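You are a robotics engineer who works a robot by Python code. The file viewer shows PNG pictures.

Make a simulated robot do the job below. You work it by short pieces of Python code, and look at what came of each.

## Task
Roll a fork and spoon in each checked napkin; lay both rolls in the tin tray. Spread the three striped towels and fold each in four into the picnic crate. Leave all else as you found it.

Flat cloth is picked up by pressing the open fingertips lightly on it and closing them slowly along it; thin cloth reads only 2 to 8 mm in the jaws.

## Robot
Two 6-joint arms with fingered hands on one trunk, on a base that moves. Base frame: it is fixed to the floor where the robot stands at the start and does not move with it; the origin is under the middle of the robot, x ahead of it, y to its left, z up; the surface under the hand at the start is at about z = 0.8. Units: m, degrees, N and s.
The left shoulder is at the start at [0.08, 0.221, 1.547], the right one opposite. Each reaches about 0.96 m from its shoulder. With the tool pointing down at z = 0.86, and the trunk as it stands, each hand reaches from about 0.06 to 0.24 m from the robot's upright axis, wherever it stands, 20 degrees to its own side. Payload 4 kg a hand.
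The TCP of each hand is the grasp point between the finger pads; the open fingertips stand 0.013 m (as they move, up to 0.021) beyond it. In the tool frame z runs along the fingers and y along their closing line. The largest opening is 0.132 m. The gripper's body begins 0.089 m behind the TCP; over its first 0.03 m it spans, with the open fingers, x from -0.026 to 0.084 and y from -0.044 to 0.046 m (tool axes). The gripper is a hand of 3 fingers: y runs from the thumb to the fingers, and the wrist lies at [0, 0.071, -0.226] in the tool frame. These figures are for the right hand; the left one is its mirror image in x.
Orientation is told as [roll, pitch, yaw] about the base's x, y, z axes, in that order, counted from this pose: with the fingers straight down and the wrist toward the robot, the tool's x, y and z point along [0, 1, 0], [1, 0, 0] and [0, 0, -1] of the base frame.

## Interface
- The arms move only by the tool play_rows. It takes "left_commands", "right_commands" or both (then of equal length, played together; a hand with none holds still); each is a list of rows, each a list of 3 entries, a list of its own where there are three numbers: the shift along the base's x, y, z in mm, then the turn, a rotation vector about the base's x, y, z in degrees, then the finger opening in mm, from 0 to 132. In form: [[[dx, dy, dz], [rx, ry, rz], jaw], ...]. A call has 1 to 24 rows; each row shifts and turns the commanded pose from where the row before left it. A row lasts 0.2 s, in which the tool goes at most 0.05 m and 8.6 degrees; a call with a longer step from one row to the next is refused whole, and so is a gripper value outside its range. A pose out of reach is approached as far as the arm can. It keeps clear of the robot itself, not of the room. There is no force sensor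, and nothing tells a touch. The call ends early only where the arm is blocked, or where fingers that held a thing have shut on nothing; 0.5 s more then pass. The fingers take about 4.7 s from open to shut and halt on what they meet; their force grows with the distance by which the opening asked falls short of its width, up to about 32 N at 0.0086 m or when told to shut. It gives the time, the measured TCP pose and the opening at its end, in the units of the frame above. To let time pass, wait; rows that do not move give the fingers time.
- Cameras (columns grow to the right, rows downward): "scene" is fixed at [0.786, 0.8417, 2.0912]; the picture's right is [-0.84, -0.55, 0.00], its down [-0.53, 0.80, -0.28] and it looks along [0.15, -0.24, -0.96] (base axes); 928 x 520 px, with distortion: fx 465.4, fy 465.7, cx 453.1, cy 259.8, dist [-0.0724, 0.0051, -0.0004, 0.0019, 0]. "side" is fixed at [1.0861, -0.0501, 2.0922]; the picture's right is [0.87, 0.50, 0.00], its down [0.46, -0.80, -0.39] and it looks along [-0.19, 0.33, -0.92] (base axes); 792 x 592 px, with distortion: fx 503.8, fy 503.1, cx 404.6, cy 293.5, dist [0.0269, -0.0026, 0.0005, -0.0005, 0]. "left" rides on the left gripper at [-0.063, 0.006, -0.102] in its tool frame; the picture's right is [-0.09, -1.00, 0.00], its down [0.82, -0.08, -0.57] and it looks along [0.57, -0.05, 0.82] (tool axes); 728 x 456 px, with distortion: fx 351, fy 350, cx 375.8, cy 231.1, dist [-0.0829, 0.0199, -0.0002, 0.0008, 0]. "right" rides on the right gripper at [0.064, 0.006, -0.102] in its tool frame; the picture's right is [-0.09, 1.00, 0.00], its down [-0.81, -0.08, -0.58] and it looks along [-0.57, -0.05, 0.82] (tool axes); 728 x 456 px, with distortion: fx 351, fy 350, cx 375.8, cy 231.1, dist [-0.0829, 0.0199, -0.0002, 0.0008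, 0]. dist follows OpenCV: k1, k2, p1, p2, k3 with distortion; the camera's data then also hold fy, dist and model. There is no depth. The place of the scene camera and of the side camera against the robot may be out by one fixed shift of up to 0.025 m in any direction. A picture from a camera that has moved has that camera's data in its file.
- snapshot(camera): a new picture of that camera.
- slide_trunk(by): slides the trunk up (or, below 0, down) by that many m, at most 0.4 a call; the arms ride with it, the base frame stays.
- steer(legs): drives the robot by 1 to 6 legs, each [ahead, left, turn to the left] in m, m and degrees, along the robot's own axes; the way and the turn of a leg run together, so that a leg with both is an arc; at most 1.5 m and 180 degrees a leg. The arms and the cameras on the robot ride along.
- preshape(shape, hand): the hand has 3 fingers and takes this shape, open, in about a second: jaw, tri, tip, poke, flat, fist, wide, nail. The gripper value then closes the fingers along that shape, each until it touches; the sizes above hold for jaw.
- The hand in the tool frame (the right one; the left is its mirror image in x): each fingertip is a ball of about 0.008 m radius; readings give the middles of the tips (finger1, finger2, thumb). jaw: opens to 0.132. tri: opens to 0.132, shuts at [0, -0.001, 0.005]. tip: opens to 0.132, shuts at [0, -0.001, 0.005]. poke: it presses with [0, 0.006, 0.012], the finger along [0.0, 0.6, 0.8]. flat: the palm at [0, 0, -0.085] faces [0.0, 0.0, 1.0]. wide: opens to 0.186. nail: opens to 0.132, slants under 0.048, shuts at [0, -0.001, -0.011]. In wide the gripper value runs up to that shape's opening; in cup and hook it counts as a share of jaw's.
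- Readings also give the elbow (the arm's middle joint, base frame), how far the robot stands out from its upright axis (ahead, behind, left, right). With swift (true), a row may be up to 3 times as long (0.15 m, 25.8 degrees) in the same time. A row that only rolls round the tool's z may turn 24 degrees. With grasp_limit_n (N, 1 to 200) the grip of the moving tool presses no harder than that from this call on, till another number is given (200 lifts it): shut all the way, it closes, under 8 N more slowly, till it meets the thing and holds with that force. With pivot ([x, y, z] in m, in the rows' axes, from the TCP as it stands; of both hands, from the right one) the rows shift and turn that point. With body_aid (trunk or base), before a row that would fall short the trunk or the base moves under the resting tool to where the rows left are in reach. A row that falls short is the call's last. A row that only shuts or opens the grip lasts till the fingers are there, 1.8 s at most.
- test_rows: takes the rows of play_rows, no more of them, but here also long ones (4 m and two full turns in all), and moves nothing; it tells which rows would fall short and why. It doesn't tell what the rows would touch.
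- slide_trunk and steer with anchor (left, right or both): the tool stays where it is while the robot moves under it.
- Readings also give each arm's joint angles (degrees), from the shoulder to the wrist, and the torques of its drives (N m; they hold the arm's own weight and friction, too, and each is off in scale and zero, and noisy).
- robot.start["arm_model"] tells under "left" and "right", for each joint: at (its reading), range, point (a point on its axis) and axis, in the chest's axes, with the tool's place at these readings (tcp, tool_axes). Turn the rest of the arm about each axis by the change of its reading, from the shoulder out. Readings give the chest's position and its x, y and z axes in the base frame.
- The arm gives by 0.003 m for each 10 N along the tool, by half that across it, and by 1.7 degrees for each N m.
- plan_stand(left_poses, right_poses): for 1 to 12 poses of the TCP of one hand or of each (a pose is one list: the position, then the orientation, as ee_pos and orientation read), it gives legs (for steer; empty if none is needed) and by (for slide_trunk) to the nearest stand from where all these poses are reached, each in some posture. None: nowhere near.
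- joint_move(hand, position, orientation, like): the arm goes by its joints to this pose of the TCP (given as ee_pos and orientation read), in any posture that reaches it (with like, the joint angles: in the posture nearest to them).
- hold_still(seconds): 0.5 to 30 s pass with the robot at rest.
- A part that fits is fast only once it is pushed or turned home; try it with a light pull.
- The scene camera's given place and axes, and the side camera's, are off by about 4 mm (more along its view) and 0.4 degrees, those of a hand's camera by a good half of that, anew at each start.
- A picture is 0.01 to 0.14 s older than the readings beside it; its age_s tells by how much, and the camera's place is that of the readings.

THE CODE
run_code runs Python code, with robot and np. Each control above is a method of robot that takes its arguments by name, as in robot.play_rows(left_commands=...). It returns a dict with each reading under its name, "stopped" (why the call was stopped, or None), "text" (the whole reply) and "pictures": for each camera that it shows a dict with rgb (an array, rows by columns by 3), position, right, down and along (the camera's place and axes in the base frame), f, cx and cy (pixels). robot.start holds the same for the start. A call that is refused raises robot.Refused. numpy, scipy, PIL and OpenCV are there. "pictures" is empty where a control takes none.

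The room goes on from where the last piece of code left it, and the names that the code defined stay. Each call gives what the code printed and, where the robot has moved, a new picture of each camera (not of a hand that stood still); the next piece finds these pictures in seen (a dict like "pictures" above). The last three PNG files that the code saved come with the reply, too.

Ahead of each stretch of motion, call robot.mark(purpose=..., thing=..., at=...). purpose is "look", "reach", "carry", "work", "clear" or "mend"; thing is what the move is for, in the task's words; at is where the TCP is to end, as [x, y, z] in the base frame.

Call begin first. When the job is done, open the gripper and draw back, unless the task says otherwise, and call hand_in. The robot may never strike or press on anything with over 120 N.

Request:
begin()

```text
The code runs in /workdir/runs/start0.
time: 0.0
left_ee_pos: [0.5537, 0.3944, 0.8963]
left_orientation: [-0.2, 0.2, 0.1]
left_grip_width: 0.1318
left_shape: jaw
left_fingertips: [[-0.0117, 0.0739, 0.0048], [0.0119, 0.0737, 0.005], [0.0007, -0.0747, 0.0039]]
left_joint angles: [17.8, 37.3, 0.0, 33.7, -11.8, -109.2, -17.8]
left_joint torques: [1.35, 17.74, -0.68, 4.58, 0.08, -0.26, 0.17]
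left_elbow: [0.325, 0.3, 1.272]
right_ee_pos: [0.6664, -0.1479, 1.0253]
right_orientation: [0.0, 0.1, 0.0]
right_grip_width: 0.1318
right_shape: jaw
right_fingertips: [[0.0118, 0.0745, 0.0061], [-0.0116, 0.0737, 0.0053], [-0.0009, -0.0743, 0.004]]
right_joint angles: [-6.3, 56.7, 0.0, 19.3, 4.5, -115.7, 6.7]
right_joint torques: [-0.4, 12.6, 1.54, 9.08, 0.01, -0.12, -0.37]
right_elbow: [0.412, -0.184, 1.373]
trunk travel left (down, up): [-0.8, 0.04]
robot x, y, heading: [-0.0003, 0.0019, -0.1]
stands out: [0.8, 0.29, 0.44, 0.3]
chest position: [0.0058, 0.0011, 1.5473]
chest axes: [[1.0, 0.0, -0.0037], [0.0, 1.0, -0.0007], [0.0037, 0.0007, 1.0]]
at 0 s; pictures: scene, right, left, side
```

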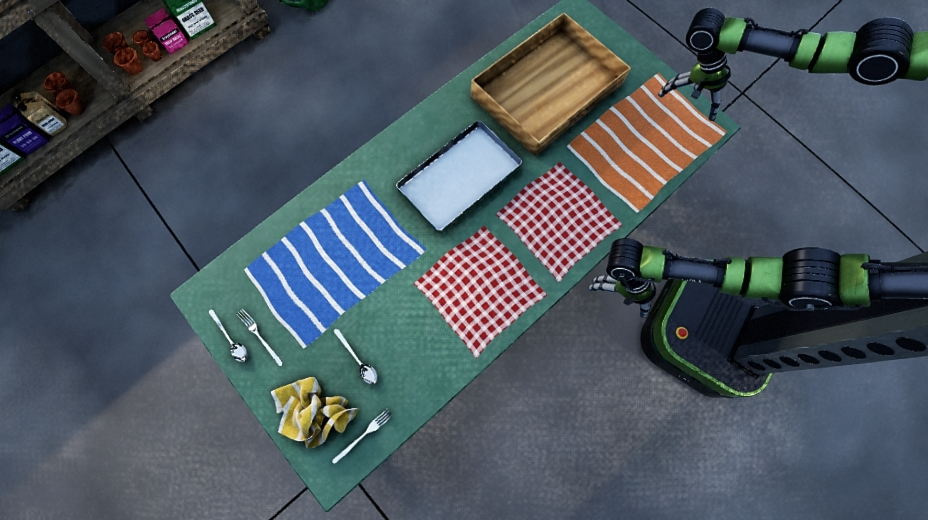

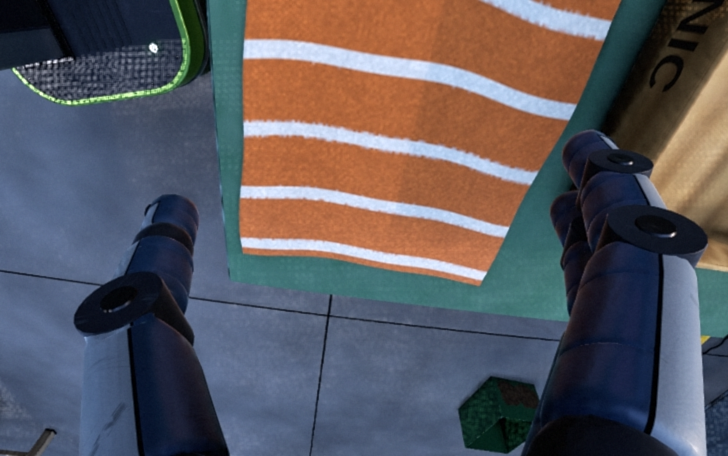

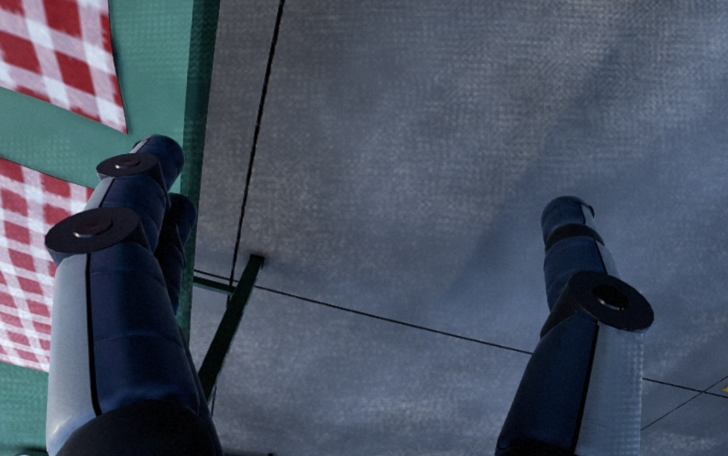

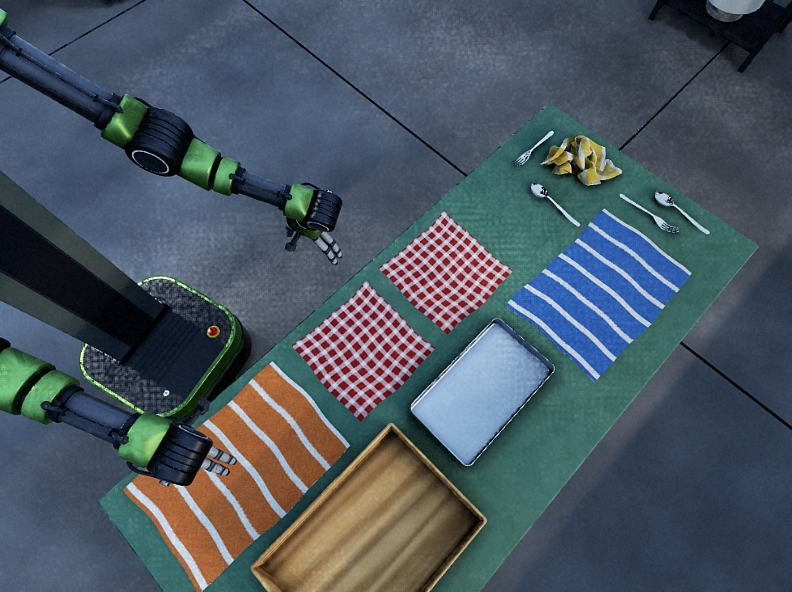

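```python
import json, os
s=robot.start
print(s.keys())
for k,v in s.items():
    if k not in('pictures','text'): print(k, v)
for c,p in s['pictures'].items():
    print(c,{k:(v if k!='rgb' else v.shape) for k,v in p.items()})
print([m for m in dir(robot) if not m.startswith('_')])
print(os.getcwd(), os.listdir('.'))
```

```text
dict_keys(['stopped', 'text', 'time', 'left_ee_pos', 'left_orientation', 'left_grip_width', 'left_shape', 'left_fingertips', 'left_joint angles', 'left_joint torques', 'left_elbow', 'right_ee_pos', 'right_orientation', 'right_grip_width', 'right_shape', 'right_fingertips', 'right_joint angles', 'right_joint torques', 'right_elbow', 'trunk travel left (down, up)', 'robot x, y, heading', 'stands out', 'chest position', 'chest axes', 'pictures', 'arm_model'])
stopped None
time 0.0
left_ee_pos [0.5537, 0.3944, 0.8963]
left_orientation [-0.2, 0.2, 0.1]
left_grip_width 0.1318
left_shape jaw
left_fingertips [[-0.0117, 0.0739, 0.0048], [0.0119, 0.0737, 0.005], [0.0007, -0.0747, 0.0039]]
left_joint angles [17.8, 37.3, 0.0, 33.7, -11.8, -109.2, -17.8]
left_joint torques [1.35, 17.74, -0.68, 4.58, 0.08, -0.26, 0.17]
left_elbow [0.325, 0.3, 1.272]
right_ee_pos [0.6664, -0.1479, 1.0253]
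right_orientation [0.0, 0.1, 0.0]
right_grip_width 0.1318
right_shape jaw
right_fingertips [[0.0118, 0.0745, 0.0061], [-0.0116, 0.0737, 0.0053], [-0.0009, -0.0743, 0.004]]
right_joint angles [-6.3, 56.7, 0.0, 19.3, 4.5, -115.7, 6.7]
right_joint torques [-0.4, 12.6, 1.54, 9.08, 0.01, -0.12, -0.37]
right_elbow [0.412, -0.184, 1.373]
trunk travel left (down, up) [-0.8, 0.04]
robot x, y, heading [-0.0003, 0.0019, -0.1]
stands out [0.8, 0.29, 0.44, 0.3]
chest position [0.0058, 0.0011, 1.5473]
chest axes [[1.0, 0.0, -0.0037], [0.0, 1.0, -0.0007], [0.0037, 0.0007, 1.0]]
arm_model {'left': {'at': [17.81, 37.26, 0.0, 33.68, -11.81, -109.19, -17.85], 'range': [[-107.0, 107.0], [-66.0, 124.0], [0.0, 0.0], [2.0, 147.0], [-164.0, 164.0], [-115.0, 115.0], [-172.0, 172.0]], 'point': [[0.0738, 0.2197, 0.1042], [0.0742, 0.2197, 0.0006], [0.1394, 0.2406, -0.0887], [0.3201, 0.2986, -0.2739], [0.4071, 0.3265, -0.3452], [0.6167, 0.3938, -0.4203], [0.5719, 0.3936, -0.4741]], 'axis': [[-0.0037, -0.0007, 1.0], [0.3059, -0.9521, 0.0005], [0.0, 0.0, 0.0], [0.3059, -0.9521, 0.0005], [-0.9011, -0.2894, 0.3229], [0.2365, -0.9522, -0.1932], [0.6393, 0.0028, 0.7689]], 'slides': [False, False, False, False, False, False, False], 'tcp': [0.547, 0.3931, -0.6462], 'tool_axes': [[-0.0009, 1.0, -0.0029], [1.0, 0.0009, 0.0045], [0.0045, -0.0029, -1.0]]}, 'right': {'at': [-6.31, 56.68, 0.0, 19.31, 4.47, -115.66, 6.74], 'range': [[-107.0, 107.0], [-66.0, 124.0], [0.0, 0.0], [2.0, 147.0], [-164.0, 164.0], [-115.0, 115.0], [-172.0, 172.0]], 'point': [[0.0738, -0.222, 0.1039], [0.0742, -0.2219, 0.0003], [0.1679, -0.2115, -0.0612], [0.407, -0.1851, -0.1727], [0.5037, -0.1744, -0.2357], [0.7282, -0.1496, -0.2911], [0.6835, -0.1495, -0.345]], 'axis': [[0.0037, 0.0007, -1.0], [0.1098, -0.9939, -0.0003], [0.0, 0.0, 0.0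], [0.1098, -0.9939, -0.0003], [0.9653, 0.1067, -0.2384], [0.091, -0.9929, -0.076], [-0.6387, 0.0004, -0.7695]], 'slides': [False, False, False, False, False, False, False], 'tcp': [0.6587, -0.1494, -0.5171], 'tool_axes': [[-0.0007, 1.0, 0.001], [1.0, 0.0007, 0.0054], [0.0054, 0.001, -1.0]]}}
scene {'position': array([0.786 , 0.8417, 2.0912]), 'right': array([-0.8365, -0.548 ,  0.    ]), 'down': array([-0.5258,  0.8027, -0.2814]), 'along': array([ 0.1542, -0.2354, -0.9596]), 'f': 465.4, 'cx': 453.1, 'cy': 259.8, 'fy': 465.7, 'dist': array([-0.0724,  0.0051, -0.0004,  0.0019,  0.    ]), 'model': 'radial', 'age_s': 0.11, 'rgb': (520, 928, 3)}
right {'position': array([ 0.672 , -0.0846,  1.1268]), 'right': array([ 0.9959, -0.0907, -0.    ]), 'down': array([-0.0743, -0.8155,  0.574 ]), 'along': array([-0.052 , -0.5716, -0.8189]), 'f': 351.0, 'cx': 375.8, 'cy': 231.1, 'fy': 350.0, 'dist': array([-0.0829,  0.0199, -0.0002,  0.0008,  0.    ]), 'model': 'radial', 'age_s': 0.021, 'rgb': (456, 728, 3)}
left {'position': array([0.5599, 0.3312, 0.9991]), 'right': array([-0.9955, -0.0947,  0.001 ]), 'down': array([-0.0771,  0.8158,  0.5731]), 'along': array([-0.0551,  0.5704, -0.8195]), 'f': 351.0, 'cx': 375.8, 'cy': 231.1, 'fy': 350.0, 'dist': array([-0.0829,  0.0199, -0.0002,  0.0008,  0.    ]), 'model': 'radial', 'age_s': 0.029, 'rgb': (456, 728, 3)}
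side {'position': array([ 1.0861, -0.0501,  2.0922]), 'right': array([0.8685, 0.4956, 0.    ]), 'down': array([ 0.4573, -0.8014, -0.3855]), 'along': array([-0.1911,  0.3348, -0.9227]), 'f': 503.8, 'cx': 404.6, 'cy': 293.5, 'fy': 503.1, 'dist': array([ 0.0269, -0.0026,  0.0005, -0.0005,  0.    ]), 'model': 'radial', 'age_s': 0.112, 'rgb': (592, 792, 3)}
['Refused', 'start']
/workdir/runs/start0 ['now.json', '.link', '.new', '.mark', '.shown', 'printed.txt', 'pics']
at 0 s; pictures: none, as the robot has not moved
```

```python
import cv2
from PIL import Image
from scipy.spatial.transform import Rotation as Rot
def K(p): return np.array([[p['f'],0,p['cx']],[0,p['fy'],p['cy']],[0,0,1.]])
def Rm(p): return np.array([p['right'],p['down'],p['along']])
OFF={'scene':np.zeros(3),'side':np.zeros(3)}
def ray(p,uv):
    uv=np.array(uv,float).reshape(-1,1,2)
    n=cv2.undistortPointsIter(uv,K(p),np.array(p['dist'],float),None,None,(cv2.TERM_CRITERIA_COUNT|cv2.TERM_CRITERIA_EPS,50,1e-9)).reshape(-1,2)
    d=np.c_[n,np.ones(len(n))]@Rm(p)
    return d/np.linalg.norm(d,axis=1)[:,None]
def onz(p,uv,z):
    d=ray(p,uv); o=np.array(p['position'])
    t=(z-o[2])/d[:,2]
    return o+d*t[:,None]
def proj(p,P):
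    P=np.array(P,float).reshape(-1,3)
    c=(P-p['position'])@Rm(p).T
    x=c[:,0]/c[:,2];y=c[:,1]/c[:,2]
    k1,k2,p1,p2,k3=p['dist']
    r2=x*x+y*y; s=1+k1*r2+k2*r2**2+k3*r2**3
    xd=x*s+2*p1*x*y+p2*(r2+2*x*x); yd=y*s+p1*(r2+2*y*y)+2*p2*x*y
    u=np.c_[p['f']*xd+p['cx'],p['fy']*yd+p['cy']]
    u[(c[:,2]<=0)|(r2>3.0)]=-1e4
    return u
def tri(pairs):
    A=np.zeros((3,3));b=np.zeros(3)
    L=[]
    for p,uv in pairs:
        d=ray(p,uv)[0];o=np.array(p['position']);M=np.eye(3)-np.outer(d,d);A+=M;b+=M@o;L.append((M,o))
    X=np.linalg.solve(A,b)
    return X,[float(np.linalg.norm(M@(X-o))) for M,o in L]
def ortho(p,x0,x1,y0,y1,z,res=0.001,grid=0.05,fn=None):
    # picture: up = +x, left = +y
    H=int(round((x1-x0)/res));W=int(round((y1-y0)/res))
    xs=x1-(np.arange(H)+.5)*res; ys=y1-(np.arange(W)+.5)*res
    X,Y=np.meshgrid(xs,ys,indexing='ij')
    u=proj(p,np.c_[X.ravel(),Y.ravel(),np.full(X.size,z)]).astype(np.float32)
    im=cv2.remap(np.ascontiguousarray(p['rgb']),u[:,0].reshape(H,W),u[:,1].reshape(H,W),cv2.INTER_CUBIC)
    if grid:
        ov=im.copy()
        for x in np.arange(np.ceil(x0/grid-1e-6)*grid,x1,grid):
            r=int(round((x1-x)/res)); cv2.line(ov,(0,r),(W,r),(255,255,0),1)
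        for y in np.arange(np.ceil(y0/grid-1e-6)*grid,y1,grid):
            c=int(round((y1-y)/res)); cv2.line(ov,(c,0),(c,H),(255,255,0),1)
        im=cv2.addWeighted(ov,0.3,im,0.7,0)
        for x in np.arange(np.ceil(x0/grid-1e-6)*grid,x1,grid):
            r=int(round((x1-x)/res)); cv2.putText(im,'%.2f'%x,(2,r-2),0,0.4,(255,255,255),1,cv2.LINE_AA)
        for y in np.arange(np.ceil(y0/grid-1e-6)*grid,y1,grid):
            c=int(round((y1-y)/res)); cv2.putText(im,'%.2f'%y,(c+2,12),0,0.4,(255,255,255),1,cv2.LINE_AA)
    if fn: Image.fromarray(im).save(fn)
    return im
def crop(p,u0,v0,u1,v1,s=4,fn='crop.png'):
    im=cv2.resize(np.ascontiguousarray(p['rgb'][v0:v1,u0:u1]),None,fx=s,fy=s,interpolation=cv2.INTER_CUBIC)
    if fn: Image.fromarray(im).save(fn)
    return im
P0=robot.start['pictures']
sc,sd=P0['scene'],P0['side']
for n,a,b in [('tc far left',(171,294),(758,246)),('tc near left',(328,511),(549,105)),('tc near right',(741,127),(100,501)),
  ('blue1',(245,270),(691,274)),('blue2',(362,181),(595,380)),('blue3',(425,251),(508,304)),('blue4',(305,348),(604,209)),
  ('nap',(477,357),(444,211)),('nap',(415,283),(513,271)),('nap',(485,226),(446,333)),('nap',(546,295),(380,269)),
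  ('napB',(559,282),(366,281)),('napB',(497,214),(434,347)),('napB',(560,163),(361,421)),('napB',(621,225),(293,346)),
  ('or',(637,212),(273,362)),('or',(567,147),(350,445)),('or',(726,132),(124,489)),
  ('crate',(471,80),(487,520)),('crate',(537,141),(391,424)),('crate',(630,67),(252,568)),
  ('tray',(396,185),(555,369)),('tray',(441,231),(498,318)),('tray',(523,162),(410,408)),('tray',(480,121),(467,467))]:
    X,e=tri([(sc,a),(sd,b)]);print(n,X.round(4),np.round(e,4))
ortho(sc,0.45,1.5,-0.45,1.55,0.8,0.0015,0.1,'a.png');ortho(sd,0.45,1.5,-0.45,1.55,0.8,0.0015,0.1,'b.png')
```

```text
tc far left [1.6336 1.0655 0.7822] [0.0031 0.0031]
tc near left [0.895  1.2711 0.7658] [0.0031 0.0031]
tc near right [ 0.4449 -0.4014  0.7652] [0.0014 0.0014]
blue1 [1.4947 0.8845 0.7791] [0.0017 0.0017]
blue2 [1.3722 0.4612 0.7785] [0.0017 0.0017]
blue3 [1.0813 0.5425 0.7783] [0.0001 0.0001]
blue4 [1.2014 0.9638 0.7833] [0.0014 0.0014]
nap [0.786  0.7187 0.7842] [0.0015 0.0015]
nap [1.0501 0.6396 0.7833] [0.0001 0.0001]
nap [0.9725 0.3799 0.7832] [0.0017 0.0017]
nap [0.714  0.4599 0.7743] [0.0009 0.0009]
napB [0.7008 0.4063 0.7778] [0.0019 0.0019]
napB [0.9628 0.3281 0.7851] [0.0013 0.0013]
napB [0.8906 0.0655 0.7709] [0.0006 0.0006]
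napB [0.6287 0.1449 0.7725] [0.0024 0.0024]
or [0.6078 0.0812 0.7754] [0.0014 0.0014]
or [0.8987 0.002  0.7703] [0.0006 0.0006]
or [ 0.4797 -0.3519  0.768 ] [0.0035 0.0035]
crate [1.2608 0.0142 0.8569] [0.0002 0.0002]
crate [0.9737 0.0888 0.8578] [0.0038 0.0038]
crate [ 0.8624 -0.3199  0.8515] [0.0006 0.0006]
tray [1.2648 0.4247 0.809 ] [0.0008 0.0008]
tray [1.0721 0.4753 0.8132] [0.0034 0.0034]
tray [0.9855 0.1497 0.8113] [0.002 0.002]
tray [1.174  0.0965 0.8065] [0.0014 0.0014]
at 0 s; pictures: a.png, b.png
```

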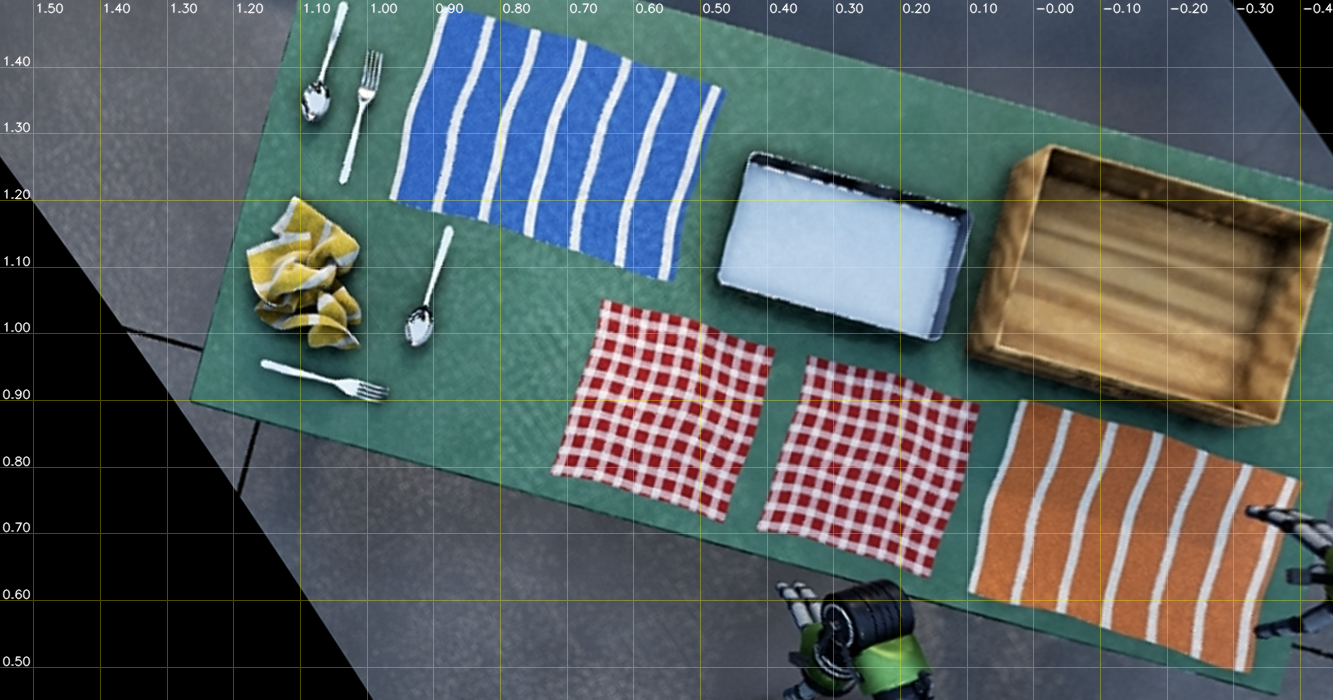

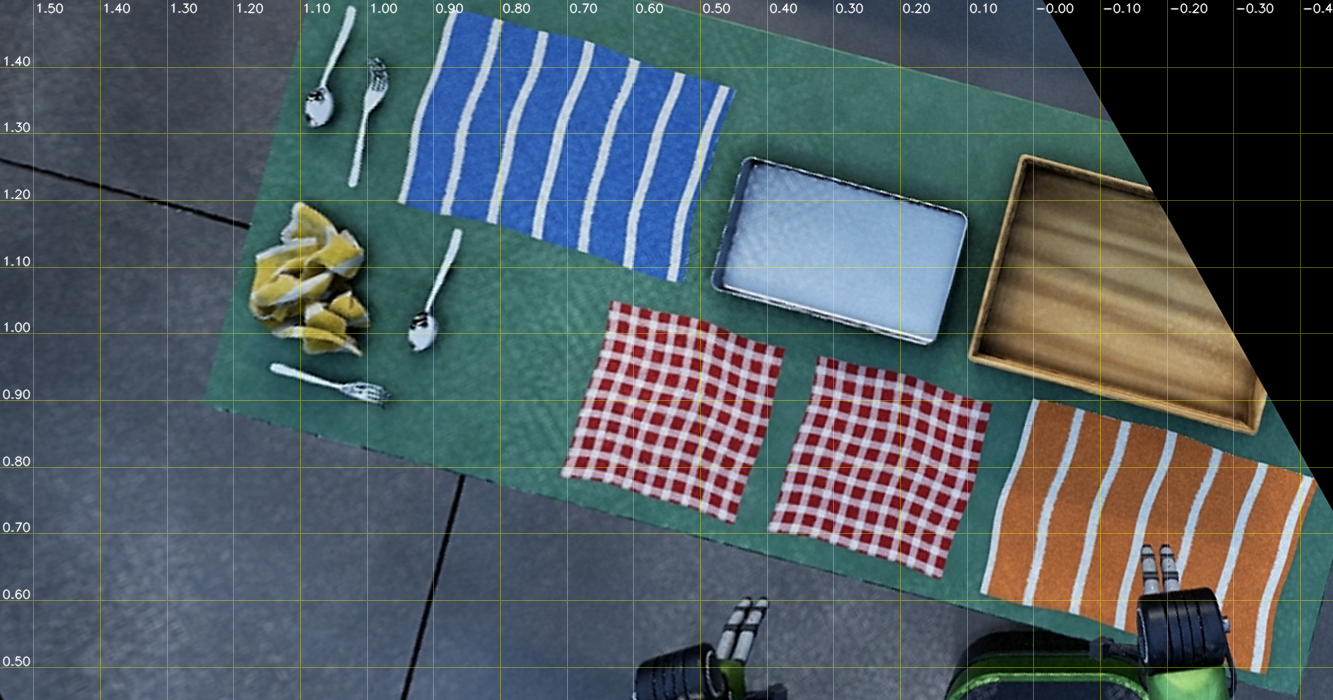

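```python
R0=np.array([[0,1,0],[1,0,0],[0,0,-1.]]).T
def Rtool(rpy): return Rot.from_euler('xyz',rpy,degrees=True).as_matrix()@R0
def tips(s,h): return np.array(s[h+'_ee_pos'])+np.array(s[h+'_fingertips'])@Rtool(s[h+'_orientation']).T
ims=[]
for p in (sc,sd):
    for h in('left','right'):
        T=tips(s,h);u=proj(p,T);print(h,T.round(3).tolist(),u.round(1).tolist())
        c=u.mean(0).astype(int);u0,v0=c[0]-50,c[1]-50
        im=crop(p,u0,v0,u0+100,v0+100,6,None)
        for q in u: cv2.circle(im,(int((q[0]-u0+.5)*6),int((q[1]-v0+.5)*6)),3,(255,0,0),-1)
        print(u0,v0)
        ims.append(im)
Image.fromarray(np.vstack([np.hstack(ims[:2]),np.hstack(ims[2:])])).save('a.png')
crop(sc,190,290,420,480,5,'b.png');crop(sd,500,110,730,260,5,'c.png')
```

```text
left [[0.628, 0.383, 0.891], [0.627, 0.406, 0.891], [0.479, 0.395, 0.893]] [[597.0, 279.5], [592.9, 286.8], [644.3, 313.1]]
561 243
right [[0.741, -0.136, 1.019], [0.74, -0.16, 1.02], [0.592, -0.149, 1.021]] [[661.9, 92.6], [665.7, 86.7], [712.9, 115.4]]
630 48
left [[0.628, 0.383, 0.891], [0.627, 0.406, 0.891], [0.479, 0.395, 0.893]] [[335.5, 258.3], [340.2, 251.5], [291.7, 230.4]]
272 196
right [[0.741, -0.136, 1.019], [0.74, -0.16, 1.02], [0.592, -0.149, 1.021]] [[235.6, 453.6], [227.9, 464.0], [173.3, 422.1]]
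162 396
at 0 s; pictures: a.png, b.png, c.png
```

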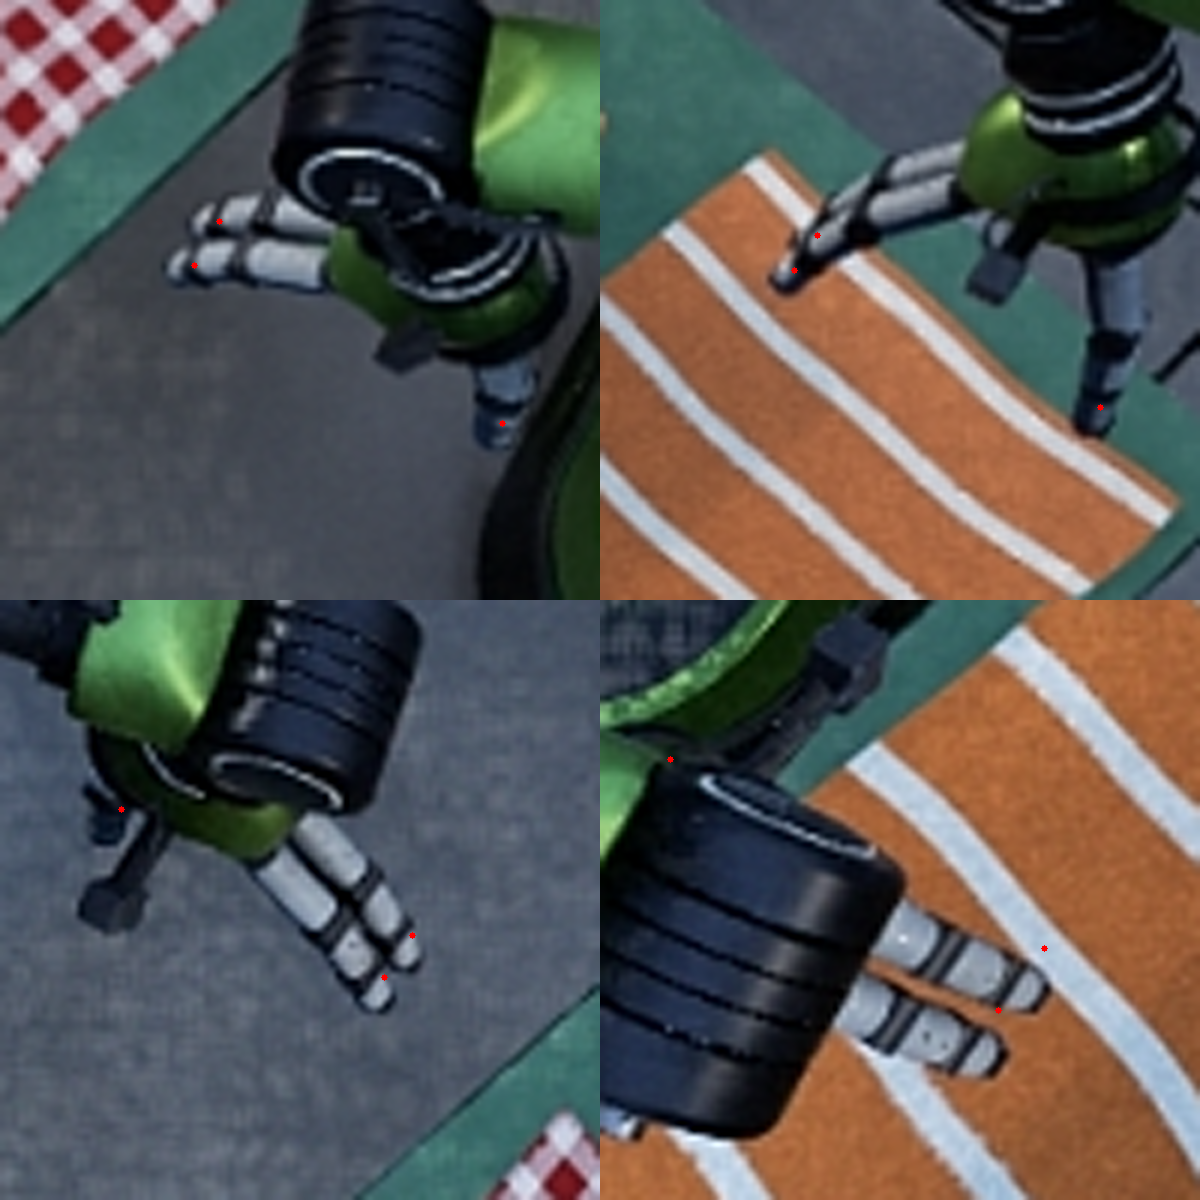

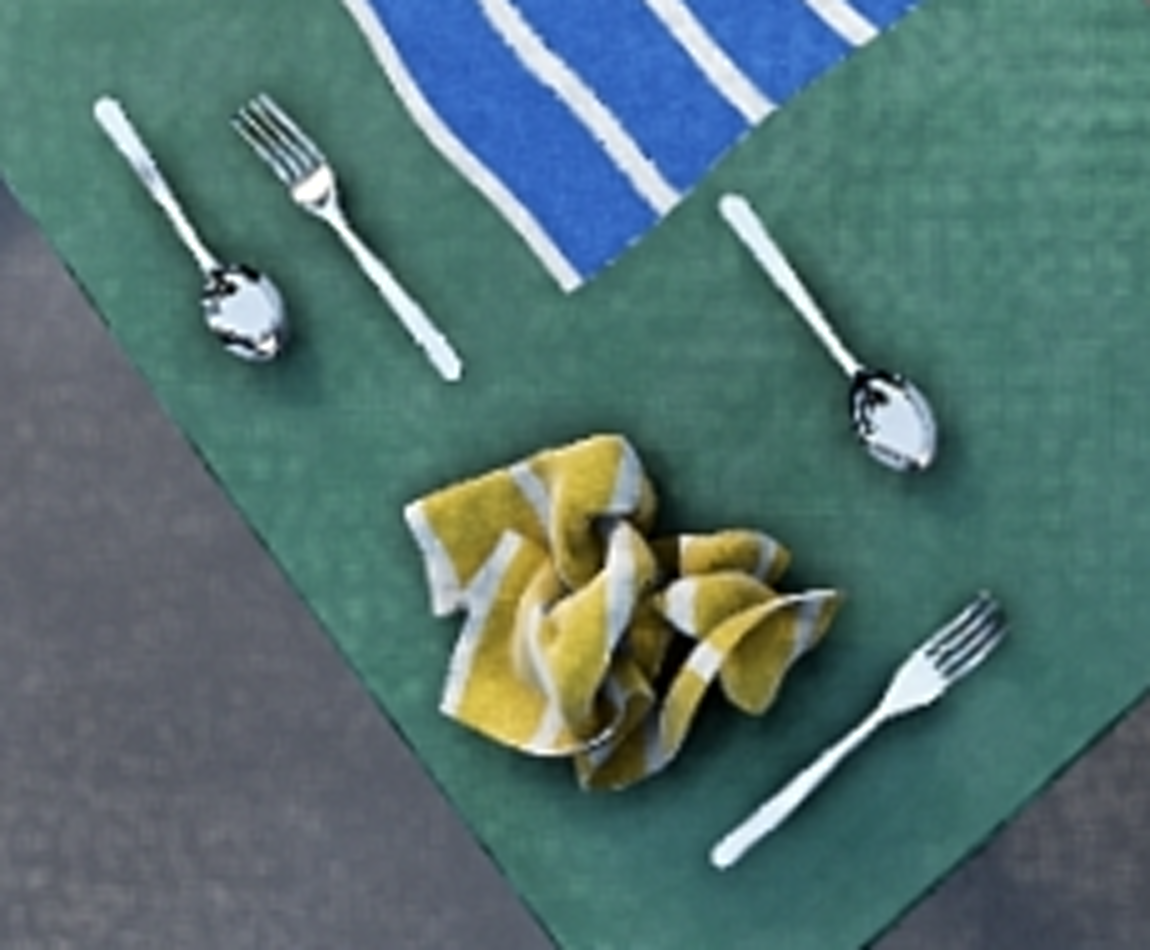

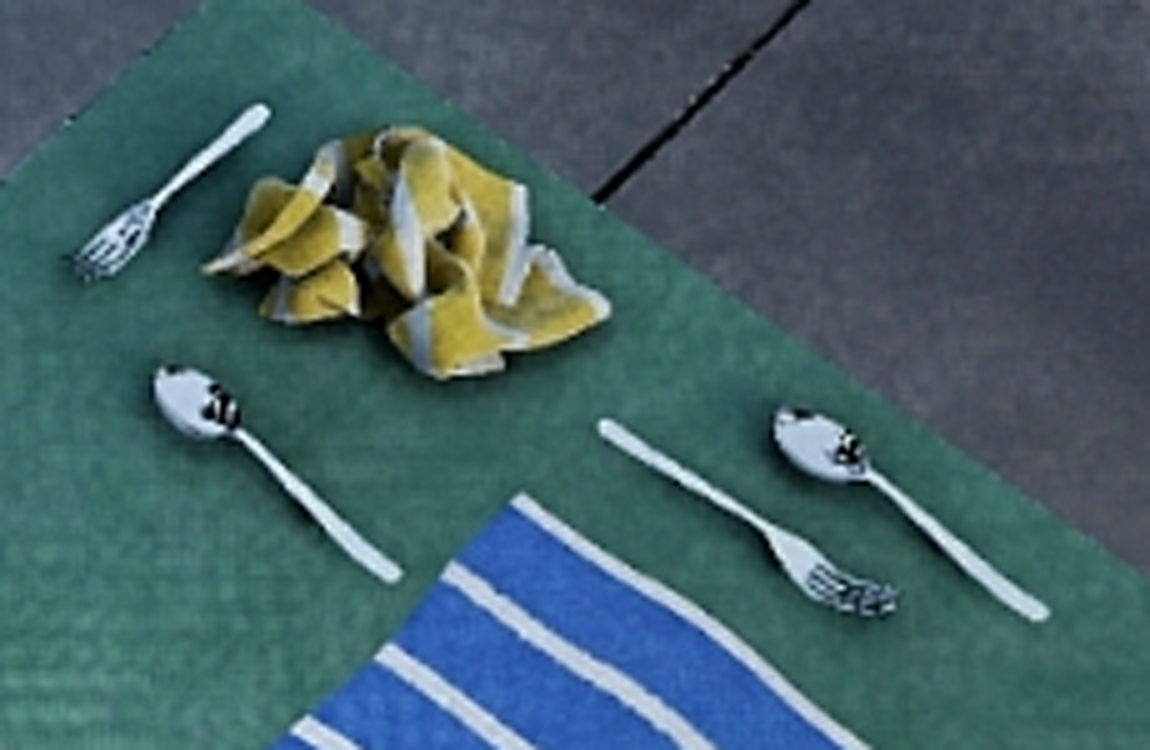

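```python
from scipy.optimize import least_squares
def adj(p,t,r):
    q=dict(p);M=Rot.from_rotvec(r).as_matrix()
    q['position']=np.array(p['position'])+t
    for k in('right','down','along'): q[k]=M@np.array(p[k])
    return q
TL,TR=tips(s,'left'),tips(s,'right')
known=[('scene',TL[0],(594.7,279.2)),('scene',TL[1],(590.5,287.0)),('scene',TL[2],(643.3,314.5)),('scene',TR[0],(660.5,94.2)),('scene',TR[2],(711.8,117.5)),
('side',TL[0],(334.5,261.7)),('side',TL[1],(339.5,255.0)),('side',TL[2],(288.7,233.5)),('side',TR[0],(233.3,461.0)),('side',TR[1],(226,471.8))]
def gray(im): 
    g=im.astype(np.float32); g=g[...,1]+g[...,2]*0.5
    return cv2.GaussianBlur(g,(0,0),1.5)
def match(pa,pb,z,pts,half=0.035,srch=0.016,res=0.001,thr=0.85):
    out=[]
    for x,y in pts:
        A=ortho(pa,x-half,x+half,y-half,y+half,z,res,0);B=ortho(pb,x-half-srch,x+half+srch,y-half-srch,y+half+srch,z,res,0)
        if (A.sum(2)==0).any() or (B.sum(2)==0).mean()>0.0: continue
        r=cv2.matchTemplate(gray(B),gray(A),cv2.TM_CCOEFF_NORMED)
        i,j=np.unravel_index(r.argmax(),r.shape)
        if r[i,j]<thr or i in(0,r.shape[0]-1) or j in(0,r.shape[1]-1): continue
        di=0.5*(r[i-1,j]-r[i+1,j])/(r[i-1,j]-2*r[i,j]+r[i+1,j]);dj=0.5*(r[i,j-1]-r[i,j+1])/(r[i,j-1]-2*r[i,j]+r[i,j+1])
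        dx=-( (i+di)*res-srch);dy=-((j+dj)*res-srch)
        out.append((proj(pa,[x,y,z])[0],proj(pb,[x+dx,y+dy,z])[0],(x,y,dx,dy,r[i,j])))
    return out
pts=[(1.48,0.87),(1.45,0.75),(1.43,0.66),(1.39,0.53),(1.37,0.47),(1.085,0.55),(1.11,0.62),(1.14,0.75),(1.17,0.85),(1.2,0.95),(0.79,0.71),(1.04,0.63),(0.97,0.39),(0.72,0.465),(0.88,0.55),(0.71,0.40),(0.96,0.33),(0.89,0.08),(0.64,0.15),(0.8,0.24),(0.61,0.07),(0.89,0.0),(0.87,-0.1),(0.83,-0.25),(0.79,-0.39),(0.6,0.02)]
M1=match(sc,sd,0.778,pts)
for m in M1: print(np.round(m[2],4))
ortho(P0['right'],0.4,1.0,-0.5,0.1,0.79,0.001,0.05,'a.png');ortho(P0['left'],0.55,1.0,0.25,0.85,0.79,0.001,0.05,'b.png')
```

```text
[ 1.48    0.87   -0.0097  0.0032  0.9737]
[ 1.45    0.75   -0.0084  0.003   0.9831]
[ 1.43    0.66   -0.008   0.0031  0.9786]
[ 1.39    0.53   -0.0065  0.0027  0.9787]
[ 1.37    0.47   -0.0057  0.0028  0.9752]
[ 1.085   0.55   -0.0063  0.0018  0.9662]
[ 1.11    0.62   -0.0073  0.0018  0.9765]
[ 1.14    0.75   -0.0083  0.002   0.9675]
[ 1.17    0.85   -0.0087  0.002   0.9803]
[ 1.2     0.95   -0.0099  0.0017  0.9714]
[ 7.900e-01  7.100e-01 -8.000e-03  2.000e-04  9.827e-01]
[ 1.04    0.63   -0.0069  0.0011  0.985 ]
[ 9.700e-01  3.900e-01 -6.000e-03  2.000e-04  9.885e-01]
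[ 7.200e-01  4.650e-01 -7.000e-03 -4.000e-04  9.765e-01]
[ 8.800e-01  5.500e-01 -6.900e-03  2.000e-04  9.933e-01]
[ 7.100e-01  4.000e-01 -6.800e-03 -7.000e-04  9.911e-01]
[ 9.600e-01  3.300e-01 -5.300e-03 -4.000e-04  9.851e-01]
[ 0.89    0.08   -0.0044 -0.0026  0.9852]
[ 0.64    0.15   -0.0063 -0.0028  0.9869]
[ 0.8     0.24   -0.0057 -0.0016  0.9905]
[ 0.61    0.07   -0.0067 -0.0033  0.9728]
[ 0.89    0.     -0.0043 -0.0033  0.9818]
[ 0.87   -0.1    -0.0056 -0.0041  0.9246]
[ 0.83   -0.25   -0.0055 -0.0067  0.915 ]
[ 0.6     0.02   -0.0065 -0.0039  0.983 ]
at 0 s; pictures: a.png, b.png
```

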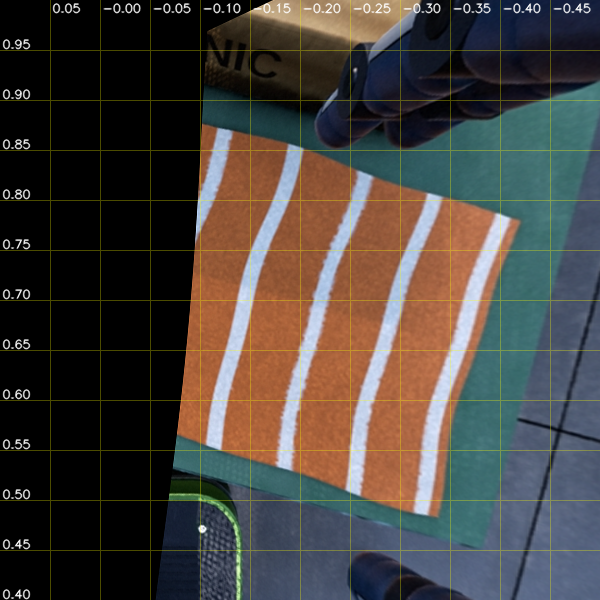

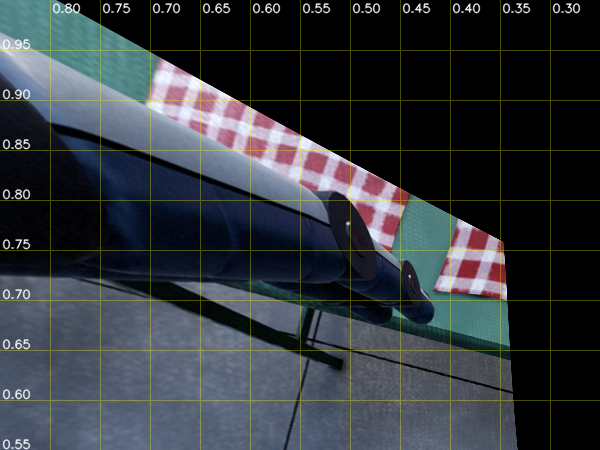

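```python
pr,pl=P0['right'],P0['left']
M2=match(pr,sd,0.785,[(0.79,-0.33),(0.82,-0.26),(0.79,-0.39),(0.5,-0.32),(0.51,-0.26),(0.84,-0.19)],half=0.025,srch=0.025,thr=0.8)
M3=match(pr,sc,0.785,[(0.79,-0.33),(0.82,-0.26),(0.79,-0.39),(0.53,-0.19),(0.51,-0.26),(0.84,-0.19),(0.55,-0.13)],half=0.025,srch=0.025,thr=0.8)
M4=match(pl,sd,0.785,[(0.725,0.39)],half=0.02,srch=0.018,thr=0.7)
M5=match(pl,sc,0.785,[(0.725,0.39)],half=0.02,srch=0.018,thr=0.7)
for M in(M2,M3,M4,M5):
    print([np.round(m[2],4).tolist() for m in M])
pairs=[('scene','side',m) for m in M1]+[('right','side',m) for m in M2]+[('right','scene',m) for m in M3]+[('left','side',m) for m in M4]+[('left','scene',m) for m in M5]
names=['scene','side','left','right']
def cams(v):
    C={}
    for i,n in enumerate(names):
        t=v[4+6*i:7+6*i]+(v[1:4] if i<2 else 0);C[n]=adj(P0[n],t,v[7+6*i:10+6*i])
    return C
def res(v):
    C=cams(v);r=[]
    for n,X,u in known: r+=list((proj(C[n],X)[0]-u)/0.6)
    for a,b,m in pairs: r+=list((onz(C[a],m[0],v[0])[0]-onz(C[b],m[1],v[0])[0])[:2]/0.0007)
    r+=list(v[1:4]/0.015)
    for i in range(4):
        k=1 if i<2 else 0.55
        r+=list(v[4+6*i:7+6*i]/(0.003*k))+list(v[7+6*i:10+6*i]/(np.radians(0.3)*k))
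    return np.array(r)
v0=np.zeros(28);v0[0]=0.79
f=least_squares(res,v0,loss='soft_l1',x_scale=0.001);v=f.x
print(v[:4].round(4));print(v[4:].reshape(4,6).round(4));print(np.abs(res(v)).max(),np.sqrt((res(v)**2).mean()))
print(np.sqrt(np.diag(np.linalg.inv(f.jac.T@f.jac)))[:4])
CAL=v.copy()
```

```text
[[0.79, -0.33, -0.0055, -0.01, 0.9954], [0.82, -0.26, -0.0066, -0.0113, 0.9939], [0.84, -0.19, -0.0069, -0.0131, 0.9967]]
[[0.79, -0.33, -0.0047, 0.0038, 0.9922], [0.82, -0.26, -0.0047, 0.0008, 0.9902], [0.79, -0.39, -0.0032, 0.0059, 0.9914], [0.53, -0.19, 0.0045, -0.0023, 0.9819], [0.51, -0.26, 0.0054, 0.0003, 0.9832], [0.84, -0.19, -0.0056, -0.0018, 0.9929], [0.55, -0.13, 0.0042, -0.0052, 0.9784]]
[[0.725, 0.39, -0.0156, -0.0109, 0.9699]]
[[0.725, 0.39, -0.0103, -0.0056, 0.9659]]
[ 0.8015 -0.0063  0.0069 -0.0076]
[[ 0.0008 -0.0021  0.     -0.0088 -0.0003  0.002 ]
 [-0.0011  0.0026 -0.0003  0.0024 -0.0011 -0.0028]
 [-0.0003 -0.0004 -0.0004 -0.0003  0.0004 -0.0001]
 [-0.0011 -0.0013  0.0013 -0.0014  0.0019  0.0018]]
2.802244701864806 0.6888582713904153
[0.00145494 0.00288766 0.00343082 0.00336496]
at 0 s; pictures: none, as the robot has not moved
```

```python
def cal(n,p):
    i=names.index(n)
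    if i<2: return adj(p,CAL[4+6*i:7+6*i]+CAL[1:4],CAL[7+6*i:10+6*i])
    return p
SC,SD=cal('scene',sc),cal('side',sd)
ZT=0.80
for n,a,b in [('far left',(171,294),(758,246)),('near left',(328,511),(549,105)),('near right',(741,127),(100,501))]:
    print(n,onz(SC,a,ZT).round(4),onz(SD,b,ZT).round(4))
a=onz(SD,(549,105),ZT)[0];b=onz(SD,(100,501),ZT)[0]
print(np.degrees(np.arctan2(*(a-b)[[1,0]])),np.linalg.norm(a-b))
TH=-15.0
RT=Rot.from_euler('z',TH,degrees=True).as_matrix()   # table->base
def T2B(p): return np.array(p,float)@RT.T
def B2T(p): return np.array(p,float)@RT
def camT(p):
    q=dict(p)
    for k in('position','right','down','along'): q[k]=B2T(p[k])
    return q
print(B2T(a),B2T(b))
ortho(camT(SC),0.45,1.40,-0.35,1.55,ZT,0.0013,0.1,'a.png');ortho(camT(SD),0.45,1.40,-0.35,1.55,ZT,0.0013,0.1,'b.png')
```

```text
far left [[1.614  1.0571 0.8   ]] [[1.6182 1.0552 0.8   ]]
near left [[0.8882 1.2512 0.8   ]] [[0.8955 1.2436 0.8   ]]
near right [[ 0.4517 -0.3779  0.8   ]] [[ 0.458  -0.3759  0.8   ]]
74.88033094924718 1.6775668117258444
[0.54313711 1.43302449 0.8       ] [ 0.53963331 -0.24453866  0.8       ]
at 0 s; pictures: a.png, b.png
```

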